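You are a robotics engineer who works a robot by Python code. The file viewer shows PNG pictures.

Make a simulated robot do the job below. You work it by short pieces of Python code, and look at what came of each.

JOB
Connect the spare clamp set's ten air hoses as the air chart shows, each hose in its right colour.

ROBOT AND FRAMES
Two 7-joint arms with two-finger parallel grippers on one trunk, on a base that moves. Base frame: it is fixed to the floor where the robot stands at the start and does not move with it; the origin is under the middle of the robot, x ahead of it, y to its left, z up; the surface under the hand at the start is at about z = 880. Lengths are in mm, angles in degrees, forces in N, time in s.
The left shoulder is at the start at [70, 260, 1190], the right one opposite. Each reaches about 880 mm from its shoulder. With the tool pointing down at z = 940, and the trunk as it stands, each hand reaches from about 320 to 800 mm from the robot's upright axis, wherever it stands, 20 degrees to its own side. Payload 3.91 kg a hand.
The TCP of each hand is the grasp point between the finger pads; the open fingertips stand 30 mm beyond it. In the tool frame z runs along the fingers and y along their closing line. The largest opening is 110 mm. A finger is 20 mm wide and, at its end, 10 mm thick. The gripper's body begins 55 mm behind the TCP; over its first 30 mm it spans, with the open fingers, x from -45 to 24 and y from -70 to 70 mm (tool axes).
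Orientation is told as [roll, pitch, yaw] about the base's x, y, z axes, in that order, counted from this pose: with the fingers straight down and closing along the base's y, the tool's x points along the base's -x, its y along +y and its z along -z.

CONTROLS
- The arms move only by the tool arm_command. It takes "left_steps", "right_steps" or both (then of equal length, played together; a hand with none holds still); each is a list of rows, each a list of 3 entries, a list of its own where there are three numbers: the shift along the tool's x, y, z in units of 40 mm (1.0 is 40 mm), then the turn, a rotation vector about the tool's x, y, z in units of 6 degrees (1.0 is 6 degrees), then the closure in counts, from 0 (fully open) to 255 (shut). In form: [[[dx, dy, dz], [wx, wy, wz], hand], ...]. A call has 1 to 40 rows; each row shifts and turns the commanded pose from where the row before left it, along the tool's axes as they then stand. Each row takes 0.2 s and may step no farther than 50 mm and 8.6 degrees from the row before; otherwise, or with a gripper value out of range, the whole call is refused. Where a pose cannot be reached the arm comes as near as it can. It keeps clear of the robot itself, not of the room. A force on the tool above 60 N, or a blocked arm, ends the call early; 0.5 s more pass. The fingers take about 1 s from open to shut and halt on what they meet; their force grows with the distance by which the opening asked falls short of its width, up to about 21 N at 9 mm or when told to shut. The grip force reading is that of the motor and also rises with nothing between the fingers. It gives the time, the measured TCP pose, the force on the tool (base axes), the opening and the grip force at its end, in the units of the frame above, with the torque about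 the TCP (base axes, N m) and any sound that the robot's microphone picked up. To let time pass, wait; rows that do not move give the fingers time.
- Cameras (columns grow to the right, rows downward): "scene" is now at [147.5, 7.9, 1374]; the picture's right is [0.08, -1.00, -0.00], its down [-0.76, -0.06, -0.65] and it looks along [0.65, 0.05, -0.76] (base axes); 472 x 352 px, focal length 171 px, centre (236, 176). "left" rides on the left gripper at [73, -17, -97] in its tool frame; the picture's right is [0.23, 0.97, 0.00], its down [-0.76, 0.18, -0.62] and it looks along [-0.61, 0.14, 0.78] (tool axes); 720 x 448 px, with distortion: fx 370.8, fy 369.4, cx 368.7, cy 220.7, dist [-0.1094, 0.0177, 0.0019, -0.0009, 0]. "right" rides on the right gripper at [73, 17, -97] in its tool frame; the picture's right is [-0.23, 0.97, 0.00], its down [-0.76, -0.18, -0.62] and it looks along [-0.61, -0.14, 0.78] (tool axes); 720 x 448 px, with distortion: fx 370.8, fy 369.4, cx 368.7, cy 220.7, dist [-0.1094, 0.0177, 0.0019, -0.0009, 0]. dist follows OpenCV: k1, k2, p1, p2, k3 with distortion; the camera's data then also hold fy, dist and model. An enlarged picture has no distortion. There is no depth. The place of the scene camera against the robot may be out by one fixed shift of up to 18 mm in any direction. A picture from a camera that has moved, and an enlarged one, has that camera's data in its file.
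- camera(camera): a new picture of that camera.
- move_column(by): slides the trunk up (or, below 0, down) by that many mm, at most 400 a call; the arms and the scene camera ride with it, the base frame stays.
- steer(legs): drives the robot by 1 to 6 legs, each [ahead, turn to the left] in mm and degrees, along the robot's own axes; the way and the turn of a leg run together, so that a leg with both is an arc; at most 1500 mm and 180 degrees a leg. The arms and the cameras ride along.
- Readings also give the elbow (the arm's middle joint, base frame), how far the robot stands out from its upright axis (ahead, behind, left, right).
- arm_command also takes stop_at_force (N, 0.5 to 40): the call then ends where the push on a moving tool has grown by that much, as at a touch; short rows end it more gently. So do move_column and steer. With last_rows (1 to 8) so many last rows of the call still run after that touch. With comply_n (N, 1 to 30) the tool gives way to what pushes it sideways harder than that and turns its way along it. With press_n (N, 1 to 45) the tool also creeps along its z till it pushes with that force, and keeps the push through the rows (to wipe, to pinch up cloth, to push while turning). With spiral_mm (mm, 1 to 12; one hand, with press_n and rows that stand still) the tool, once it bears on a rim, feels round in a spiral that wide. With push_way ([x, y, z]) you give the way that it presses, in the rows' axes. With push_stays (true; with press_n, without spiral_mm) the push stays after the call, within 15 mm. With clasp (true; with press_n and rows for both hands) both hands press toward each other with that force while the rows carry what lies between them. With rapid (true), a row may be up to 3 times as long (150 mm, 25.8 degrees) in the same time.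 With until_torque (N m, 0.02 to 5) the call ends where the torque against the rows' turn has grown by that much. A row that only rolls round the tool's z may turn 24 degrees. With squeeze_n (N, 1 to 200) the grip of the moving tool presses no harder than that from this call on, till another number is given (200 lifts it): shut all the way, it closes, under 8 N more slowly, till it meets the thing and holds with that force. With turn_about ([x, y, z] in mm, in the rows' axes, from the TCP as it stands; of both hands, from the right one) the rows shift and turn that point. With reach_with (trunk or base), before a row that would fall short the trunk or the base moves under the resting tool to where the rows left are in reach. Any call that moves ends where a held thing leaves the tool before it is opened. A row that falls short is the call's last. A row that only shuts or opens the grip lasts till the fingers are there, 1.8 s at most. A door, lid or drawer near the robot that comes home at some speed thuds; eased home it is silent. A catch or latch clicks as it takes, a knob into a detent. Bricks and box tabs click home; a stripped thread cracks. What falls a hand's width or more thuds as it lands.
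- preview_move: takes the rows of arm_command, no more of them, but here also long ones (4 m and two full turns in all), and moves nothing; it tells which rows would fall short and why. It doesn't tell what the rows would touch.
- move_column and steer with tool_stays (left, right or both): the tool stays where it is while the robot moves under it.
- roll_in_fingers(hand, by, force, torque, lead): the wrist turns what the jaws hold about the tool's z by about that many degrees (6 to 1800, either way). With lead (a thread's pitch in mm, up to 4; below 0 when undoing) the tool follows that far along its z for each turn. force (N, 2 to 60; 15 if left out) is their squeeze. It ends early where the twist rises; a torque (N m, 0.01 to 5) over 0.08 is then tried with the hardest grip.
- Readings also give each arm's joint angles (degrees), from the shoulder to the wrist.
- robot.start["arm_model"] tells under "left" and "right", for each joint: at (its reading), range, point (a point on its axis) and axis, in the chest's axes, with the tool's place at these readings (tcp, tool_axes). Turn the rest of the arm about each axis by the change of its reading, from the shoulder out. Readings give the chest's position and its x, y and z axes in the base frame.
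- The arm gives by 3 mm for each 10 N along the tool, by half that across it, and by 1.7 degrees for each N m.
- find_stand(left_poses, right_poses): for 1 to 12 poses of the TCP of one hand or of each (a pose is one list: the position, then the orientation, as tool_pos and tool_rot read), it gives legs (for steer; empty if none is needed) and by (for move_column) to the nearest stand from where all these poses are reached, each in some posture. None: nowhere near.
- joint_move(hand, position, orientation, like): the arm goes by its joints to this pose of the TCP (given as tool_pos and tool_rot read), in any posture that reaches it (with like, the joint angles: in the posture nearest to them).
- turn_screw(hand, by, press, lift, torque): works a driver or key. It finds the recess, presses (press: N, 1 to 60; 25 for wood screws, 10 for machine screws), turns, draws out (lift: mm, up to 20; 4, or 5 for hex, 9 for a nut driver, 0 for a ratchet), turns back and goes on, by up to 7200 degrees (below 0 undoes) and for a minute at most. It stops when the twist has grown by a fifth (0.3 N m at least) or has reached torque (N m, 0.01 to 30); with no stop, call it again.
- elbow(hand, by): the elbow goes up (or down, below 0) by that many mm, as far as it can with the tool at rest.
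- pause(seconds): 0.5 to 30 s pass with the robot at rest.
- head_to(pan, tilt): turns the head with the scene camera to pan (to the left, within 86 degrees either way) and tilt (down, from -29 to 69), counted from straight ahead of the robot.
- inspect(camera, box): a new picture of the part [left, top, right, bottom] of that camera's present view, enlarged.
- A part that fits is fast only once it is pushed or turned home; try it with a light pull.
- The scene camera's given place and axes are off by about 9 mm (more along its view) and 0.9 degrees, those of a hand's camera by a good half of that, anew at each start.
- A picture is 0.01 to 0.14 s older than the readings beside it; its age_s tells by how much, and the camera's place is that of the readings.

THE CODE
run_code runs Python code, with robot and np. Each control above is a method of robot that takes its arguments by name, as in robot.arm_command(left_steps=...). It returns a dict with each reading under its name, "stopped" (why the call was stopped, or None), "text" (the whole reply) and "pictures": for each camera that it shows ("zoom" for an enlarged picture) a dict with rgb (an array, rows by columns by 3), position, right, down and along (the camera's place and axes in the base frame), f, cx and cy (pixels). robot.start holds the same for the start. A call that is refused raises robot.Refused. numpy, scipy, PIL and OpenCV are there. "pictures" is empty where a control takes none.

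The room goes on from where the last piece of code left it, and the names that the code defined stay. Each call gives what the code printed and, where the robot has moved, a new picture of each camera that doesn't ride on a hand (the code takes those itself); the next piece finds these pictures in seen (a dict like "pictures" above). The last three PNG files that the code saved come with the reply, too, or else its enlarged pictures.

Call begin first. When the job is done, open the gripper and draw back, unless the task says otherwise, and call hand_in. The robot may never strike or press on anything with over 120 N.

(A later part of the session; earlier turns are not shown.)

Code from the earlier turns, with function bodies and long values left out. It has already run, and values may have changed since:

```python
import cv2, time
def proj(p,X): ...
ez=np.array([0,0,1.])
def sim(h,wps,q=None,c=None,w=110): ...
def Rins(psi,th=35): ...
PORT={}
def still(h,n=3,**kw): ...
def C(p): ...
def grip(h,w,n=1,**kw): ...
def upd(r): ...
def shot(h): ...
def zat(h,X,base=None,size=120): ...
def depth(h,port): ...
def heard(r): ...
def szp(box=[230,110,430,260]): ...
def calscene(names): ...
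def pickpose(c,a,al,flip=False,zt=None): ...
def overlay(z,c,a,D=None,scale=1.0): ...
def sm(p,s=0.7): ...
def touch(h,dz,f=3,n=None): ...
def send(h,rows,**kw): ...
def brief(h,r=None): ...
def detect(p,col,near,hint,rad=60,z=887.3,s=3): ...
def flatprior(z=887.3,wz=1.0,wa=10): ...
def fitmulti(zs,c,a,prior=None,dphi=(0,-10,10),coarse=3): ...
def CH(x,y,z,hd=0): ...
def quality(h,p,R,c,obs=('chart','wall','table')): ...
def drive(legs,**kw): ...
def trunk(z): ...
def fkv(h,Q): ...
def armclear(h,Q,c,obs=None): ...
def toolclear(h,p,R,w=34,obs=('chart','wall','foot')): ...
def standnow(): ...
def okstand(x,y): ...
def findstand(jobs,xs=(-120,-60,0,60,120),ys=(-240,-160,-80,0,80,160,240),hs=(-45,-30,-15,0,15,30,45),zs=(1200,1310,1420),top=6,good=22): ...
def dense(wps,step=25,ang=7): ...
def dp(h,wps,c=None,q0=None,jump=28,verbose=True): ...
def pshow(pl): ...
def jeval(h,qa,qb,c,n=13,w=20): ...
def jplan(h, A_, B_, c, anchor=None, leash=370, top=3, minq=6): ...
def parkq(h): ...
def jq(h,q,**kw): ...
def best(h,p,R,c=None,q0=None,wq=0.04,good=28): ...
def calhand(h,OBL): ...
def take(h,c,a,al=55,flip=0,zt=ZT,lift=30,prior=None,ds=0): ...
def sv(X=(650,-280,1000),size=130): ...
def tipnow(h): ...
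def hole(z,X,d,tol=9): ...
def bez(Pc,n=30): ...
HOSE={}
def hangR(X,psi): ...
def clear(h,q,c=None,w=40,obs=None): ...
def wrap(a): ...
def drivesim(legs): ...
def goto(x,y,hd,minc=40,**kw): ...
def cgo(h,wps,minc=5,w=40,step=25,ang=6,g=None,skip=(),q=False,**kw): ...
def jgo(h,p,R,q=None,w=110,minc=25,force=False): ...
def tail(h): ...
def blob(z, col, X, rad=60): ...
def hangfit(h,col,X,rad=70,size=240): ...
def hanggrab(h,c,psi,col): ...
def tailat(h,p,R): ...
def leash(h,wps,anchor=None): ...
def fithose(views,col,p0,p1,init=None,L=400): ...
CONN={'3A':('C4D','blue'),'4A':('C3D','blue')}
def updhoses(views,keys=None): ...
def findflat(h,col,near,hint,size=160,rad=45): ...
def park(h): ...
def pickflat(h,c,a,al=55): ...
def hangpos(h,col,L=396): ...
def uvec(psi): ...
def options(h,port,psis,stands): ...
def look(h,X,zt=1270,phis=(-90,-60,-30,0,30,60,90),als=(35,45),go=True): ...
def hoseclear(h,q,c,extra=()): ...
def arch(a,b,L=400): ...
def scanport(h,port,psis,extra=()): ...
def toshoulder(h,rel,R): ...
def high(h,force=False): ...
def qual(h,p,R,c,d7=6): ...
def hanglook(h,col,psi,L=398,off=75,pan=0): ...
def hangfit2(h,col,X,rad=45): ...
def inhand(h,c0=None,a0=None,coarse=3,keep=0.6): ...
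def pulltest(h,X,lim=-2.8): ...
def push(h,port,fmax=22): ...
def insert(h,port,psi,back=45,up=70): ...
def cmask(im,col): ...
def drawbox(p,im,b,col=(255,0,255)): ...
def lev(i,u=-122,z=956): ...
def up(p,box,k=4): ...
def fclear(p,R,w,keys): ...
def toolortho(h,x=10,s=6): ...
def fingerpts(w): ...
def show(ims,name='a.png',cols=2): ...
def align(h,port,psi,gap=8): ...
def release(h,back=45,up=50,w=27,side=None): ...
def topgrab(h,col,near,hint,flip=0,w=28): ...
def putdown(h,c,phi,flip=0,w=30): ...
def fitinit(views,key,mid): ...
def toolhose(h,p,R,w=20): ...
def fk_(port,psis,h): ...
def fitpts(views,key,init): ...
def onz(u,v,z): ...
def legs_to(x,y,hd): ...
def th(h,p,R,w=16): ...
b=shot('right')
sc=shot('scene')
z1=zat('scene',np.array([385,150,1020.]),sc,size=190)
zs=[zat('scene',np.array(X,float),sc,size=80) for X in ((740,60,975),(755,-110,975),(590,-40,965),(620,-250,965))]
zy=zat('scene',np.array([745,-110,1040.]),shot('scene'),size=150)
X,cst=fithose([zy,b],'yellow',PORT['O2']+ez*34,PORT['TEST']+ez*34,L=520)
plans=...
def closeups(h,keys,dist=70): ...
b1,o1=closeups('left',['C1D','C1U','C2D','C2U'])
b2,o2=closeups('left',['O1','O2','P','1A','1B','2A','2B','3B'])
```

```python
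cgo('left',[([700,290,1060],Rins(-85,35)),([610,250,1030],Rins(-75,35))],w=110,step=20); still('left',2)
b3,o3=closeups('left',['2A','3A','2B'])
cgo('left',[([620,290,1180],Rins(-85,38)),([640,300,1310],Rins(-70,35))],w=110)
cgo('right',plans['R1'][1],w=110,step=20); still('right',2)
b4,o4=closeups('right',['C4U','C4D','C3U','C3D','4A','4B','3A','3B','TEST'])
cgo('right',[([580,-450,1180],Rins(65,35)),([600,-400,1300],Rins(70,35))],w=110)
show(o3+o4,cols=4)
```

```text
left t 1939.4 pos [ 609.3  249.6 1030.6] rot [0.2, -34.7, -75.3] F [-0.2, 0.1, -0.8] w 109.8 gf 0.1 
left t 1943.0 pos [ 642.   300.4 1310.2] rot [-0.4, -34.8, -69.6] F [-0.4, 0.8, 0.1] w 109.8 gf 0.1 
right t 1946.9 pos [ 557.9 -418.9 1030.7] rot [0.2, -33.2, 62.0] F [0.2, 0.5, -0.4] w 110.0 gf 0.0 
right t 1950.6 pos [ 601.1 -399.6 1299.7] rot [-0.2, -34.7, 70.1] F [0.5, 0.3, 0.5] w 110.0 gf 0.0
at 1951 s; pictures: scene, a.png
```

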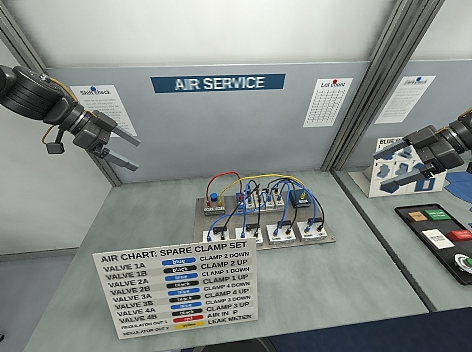

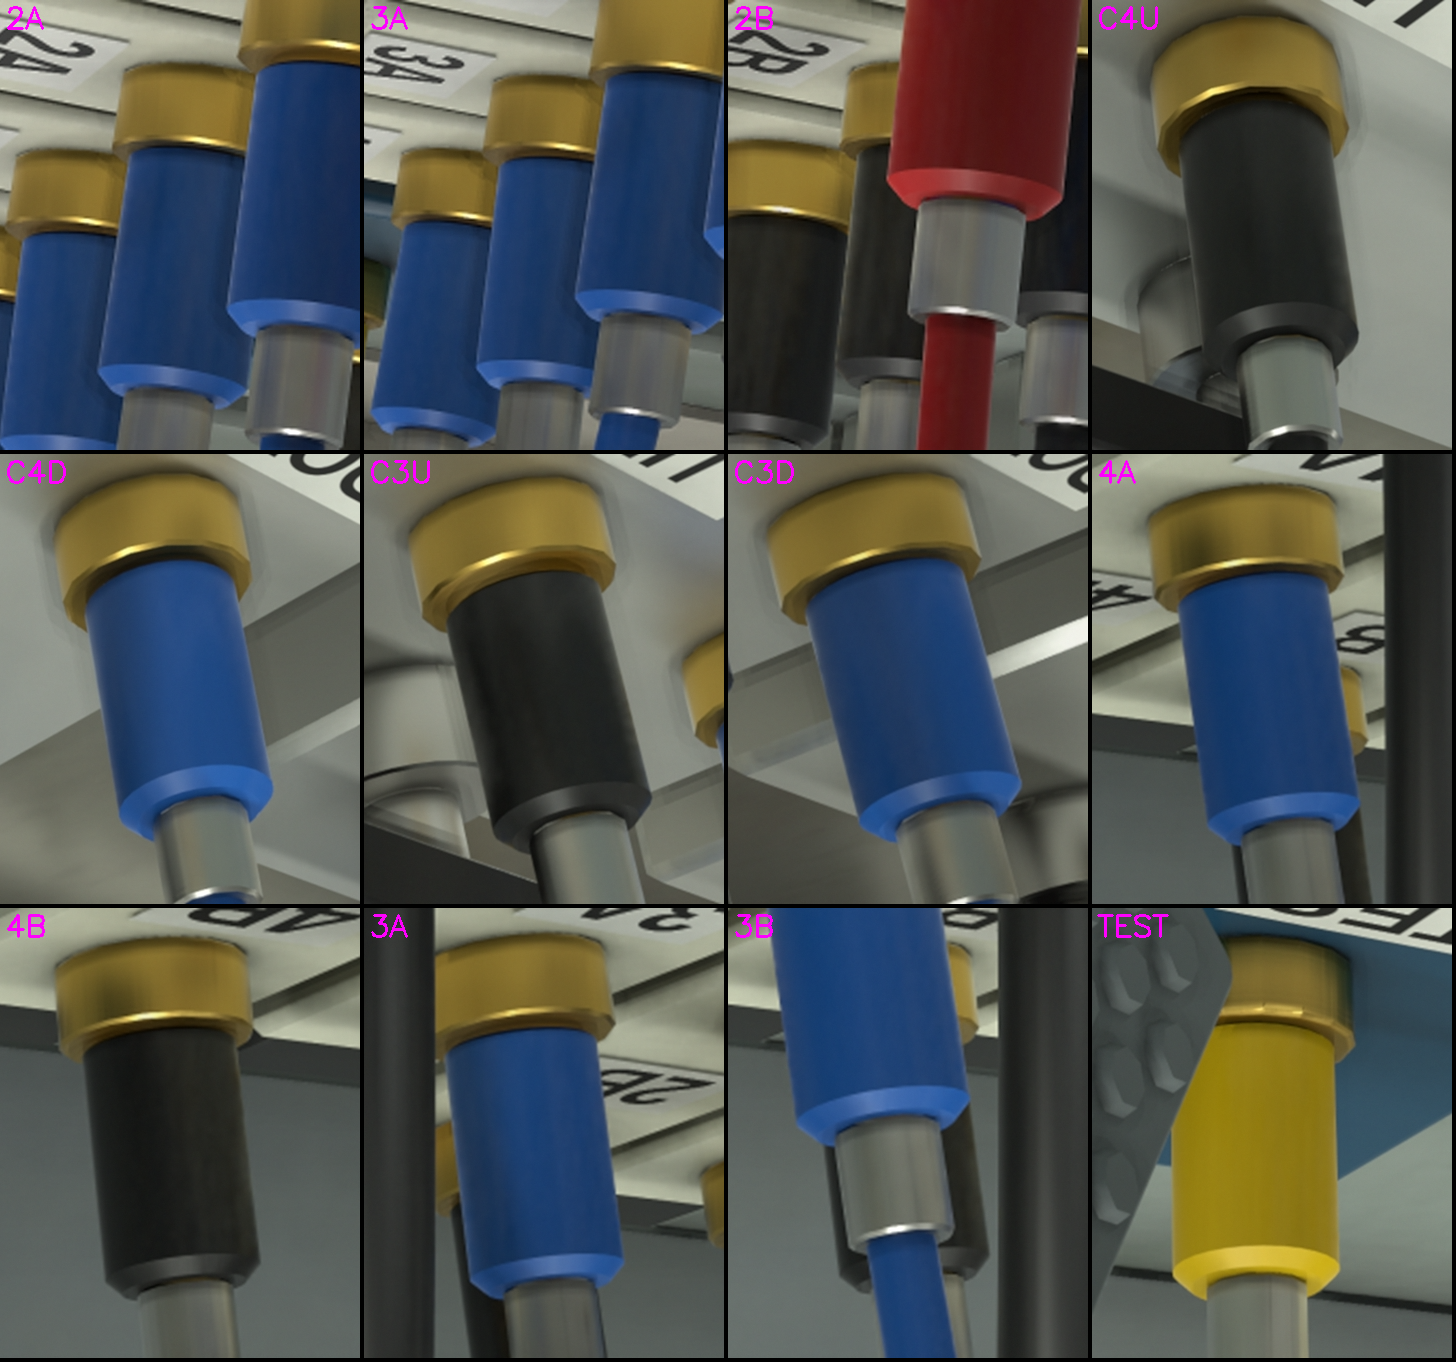

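```python
r=upd(robot.pause(seconds=15)); print([l for l in r['text'].split('\n') if 'heard' in l or 'stops' in l])
brief('left'); brief('right')
show([sm(sv((700,-110,1010),140),2.4)])
```

```text
['stops so far: 1']
left t 1965.6 pos [ 641.8  300.6 1310.9] rot [-0.4, -34.9, -69.6] F [0.1, 0.5, -1.3] w 109.8 gf 0.0 
right t 1965.6 pos [ 600.9 -399.7 1298.9] rot [-0.2, -34.7, 70.1] F [0.1, 0.1, -0.1] w 110.0 gf 0.0
at 1966 s; pictures: scene, a.png
```

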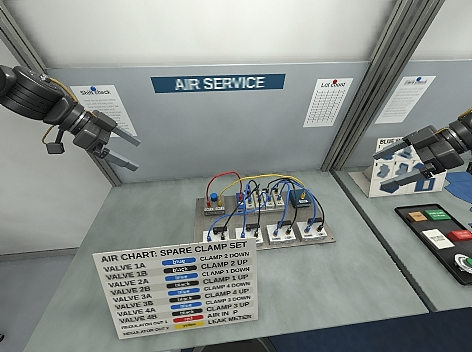

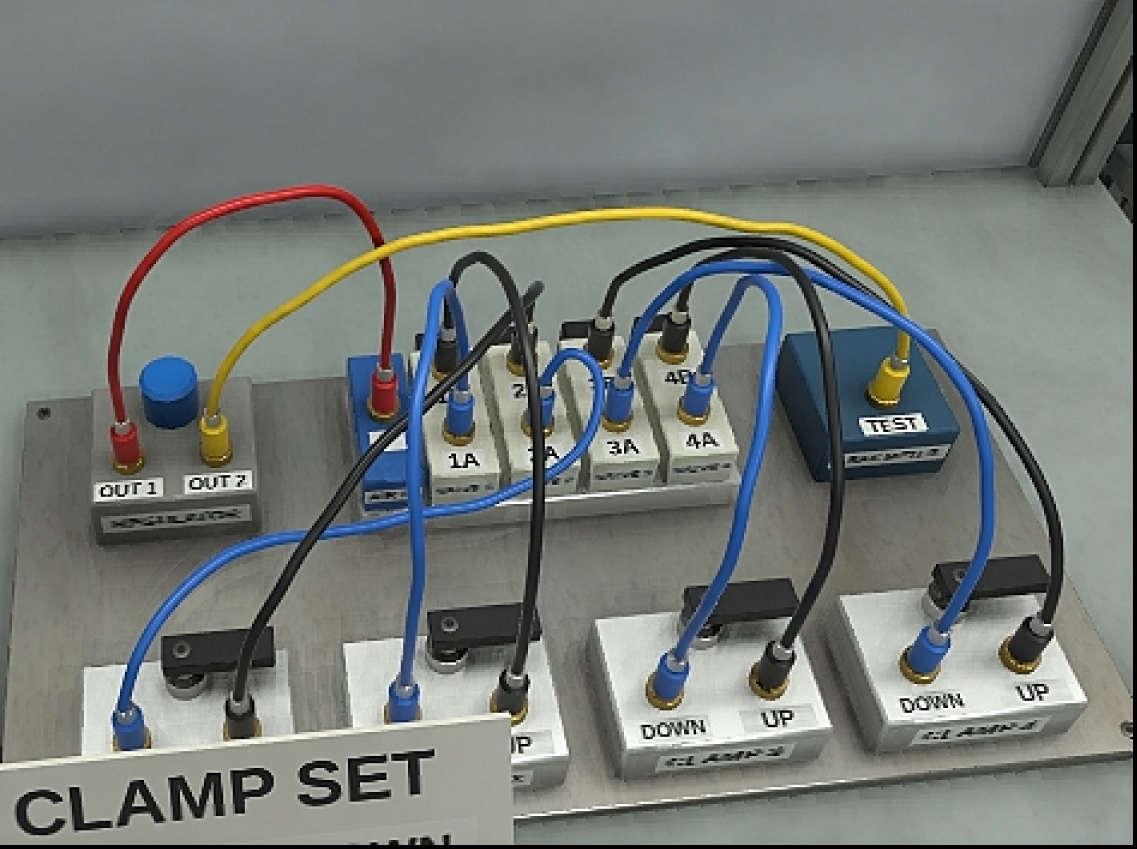

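Request:
hand_in()

```text
Handed in.
```

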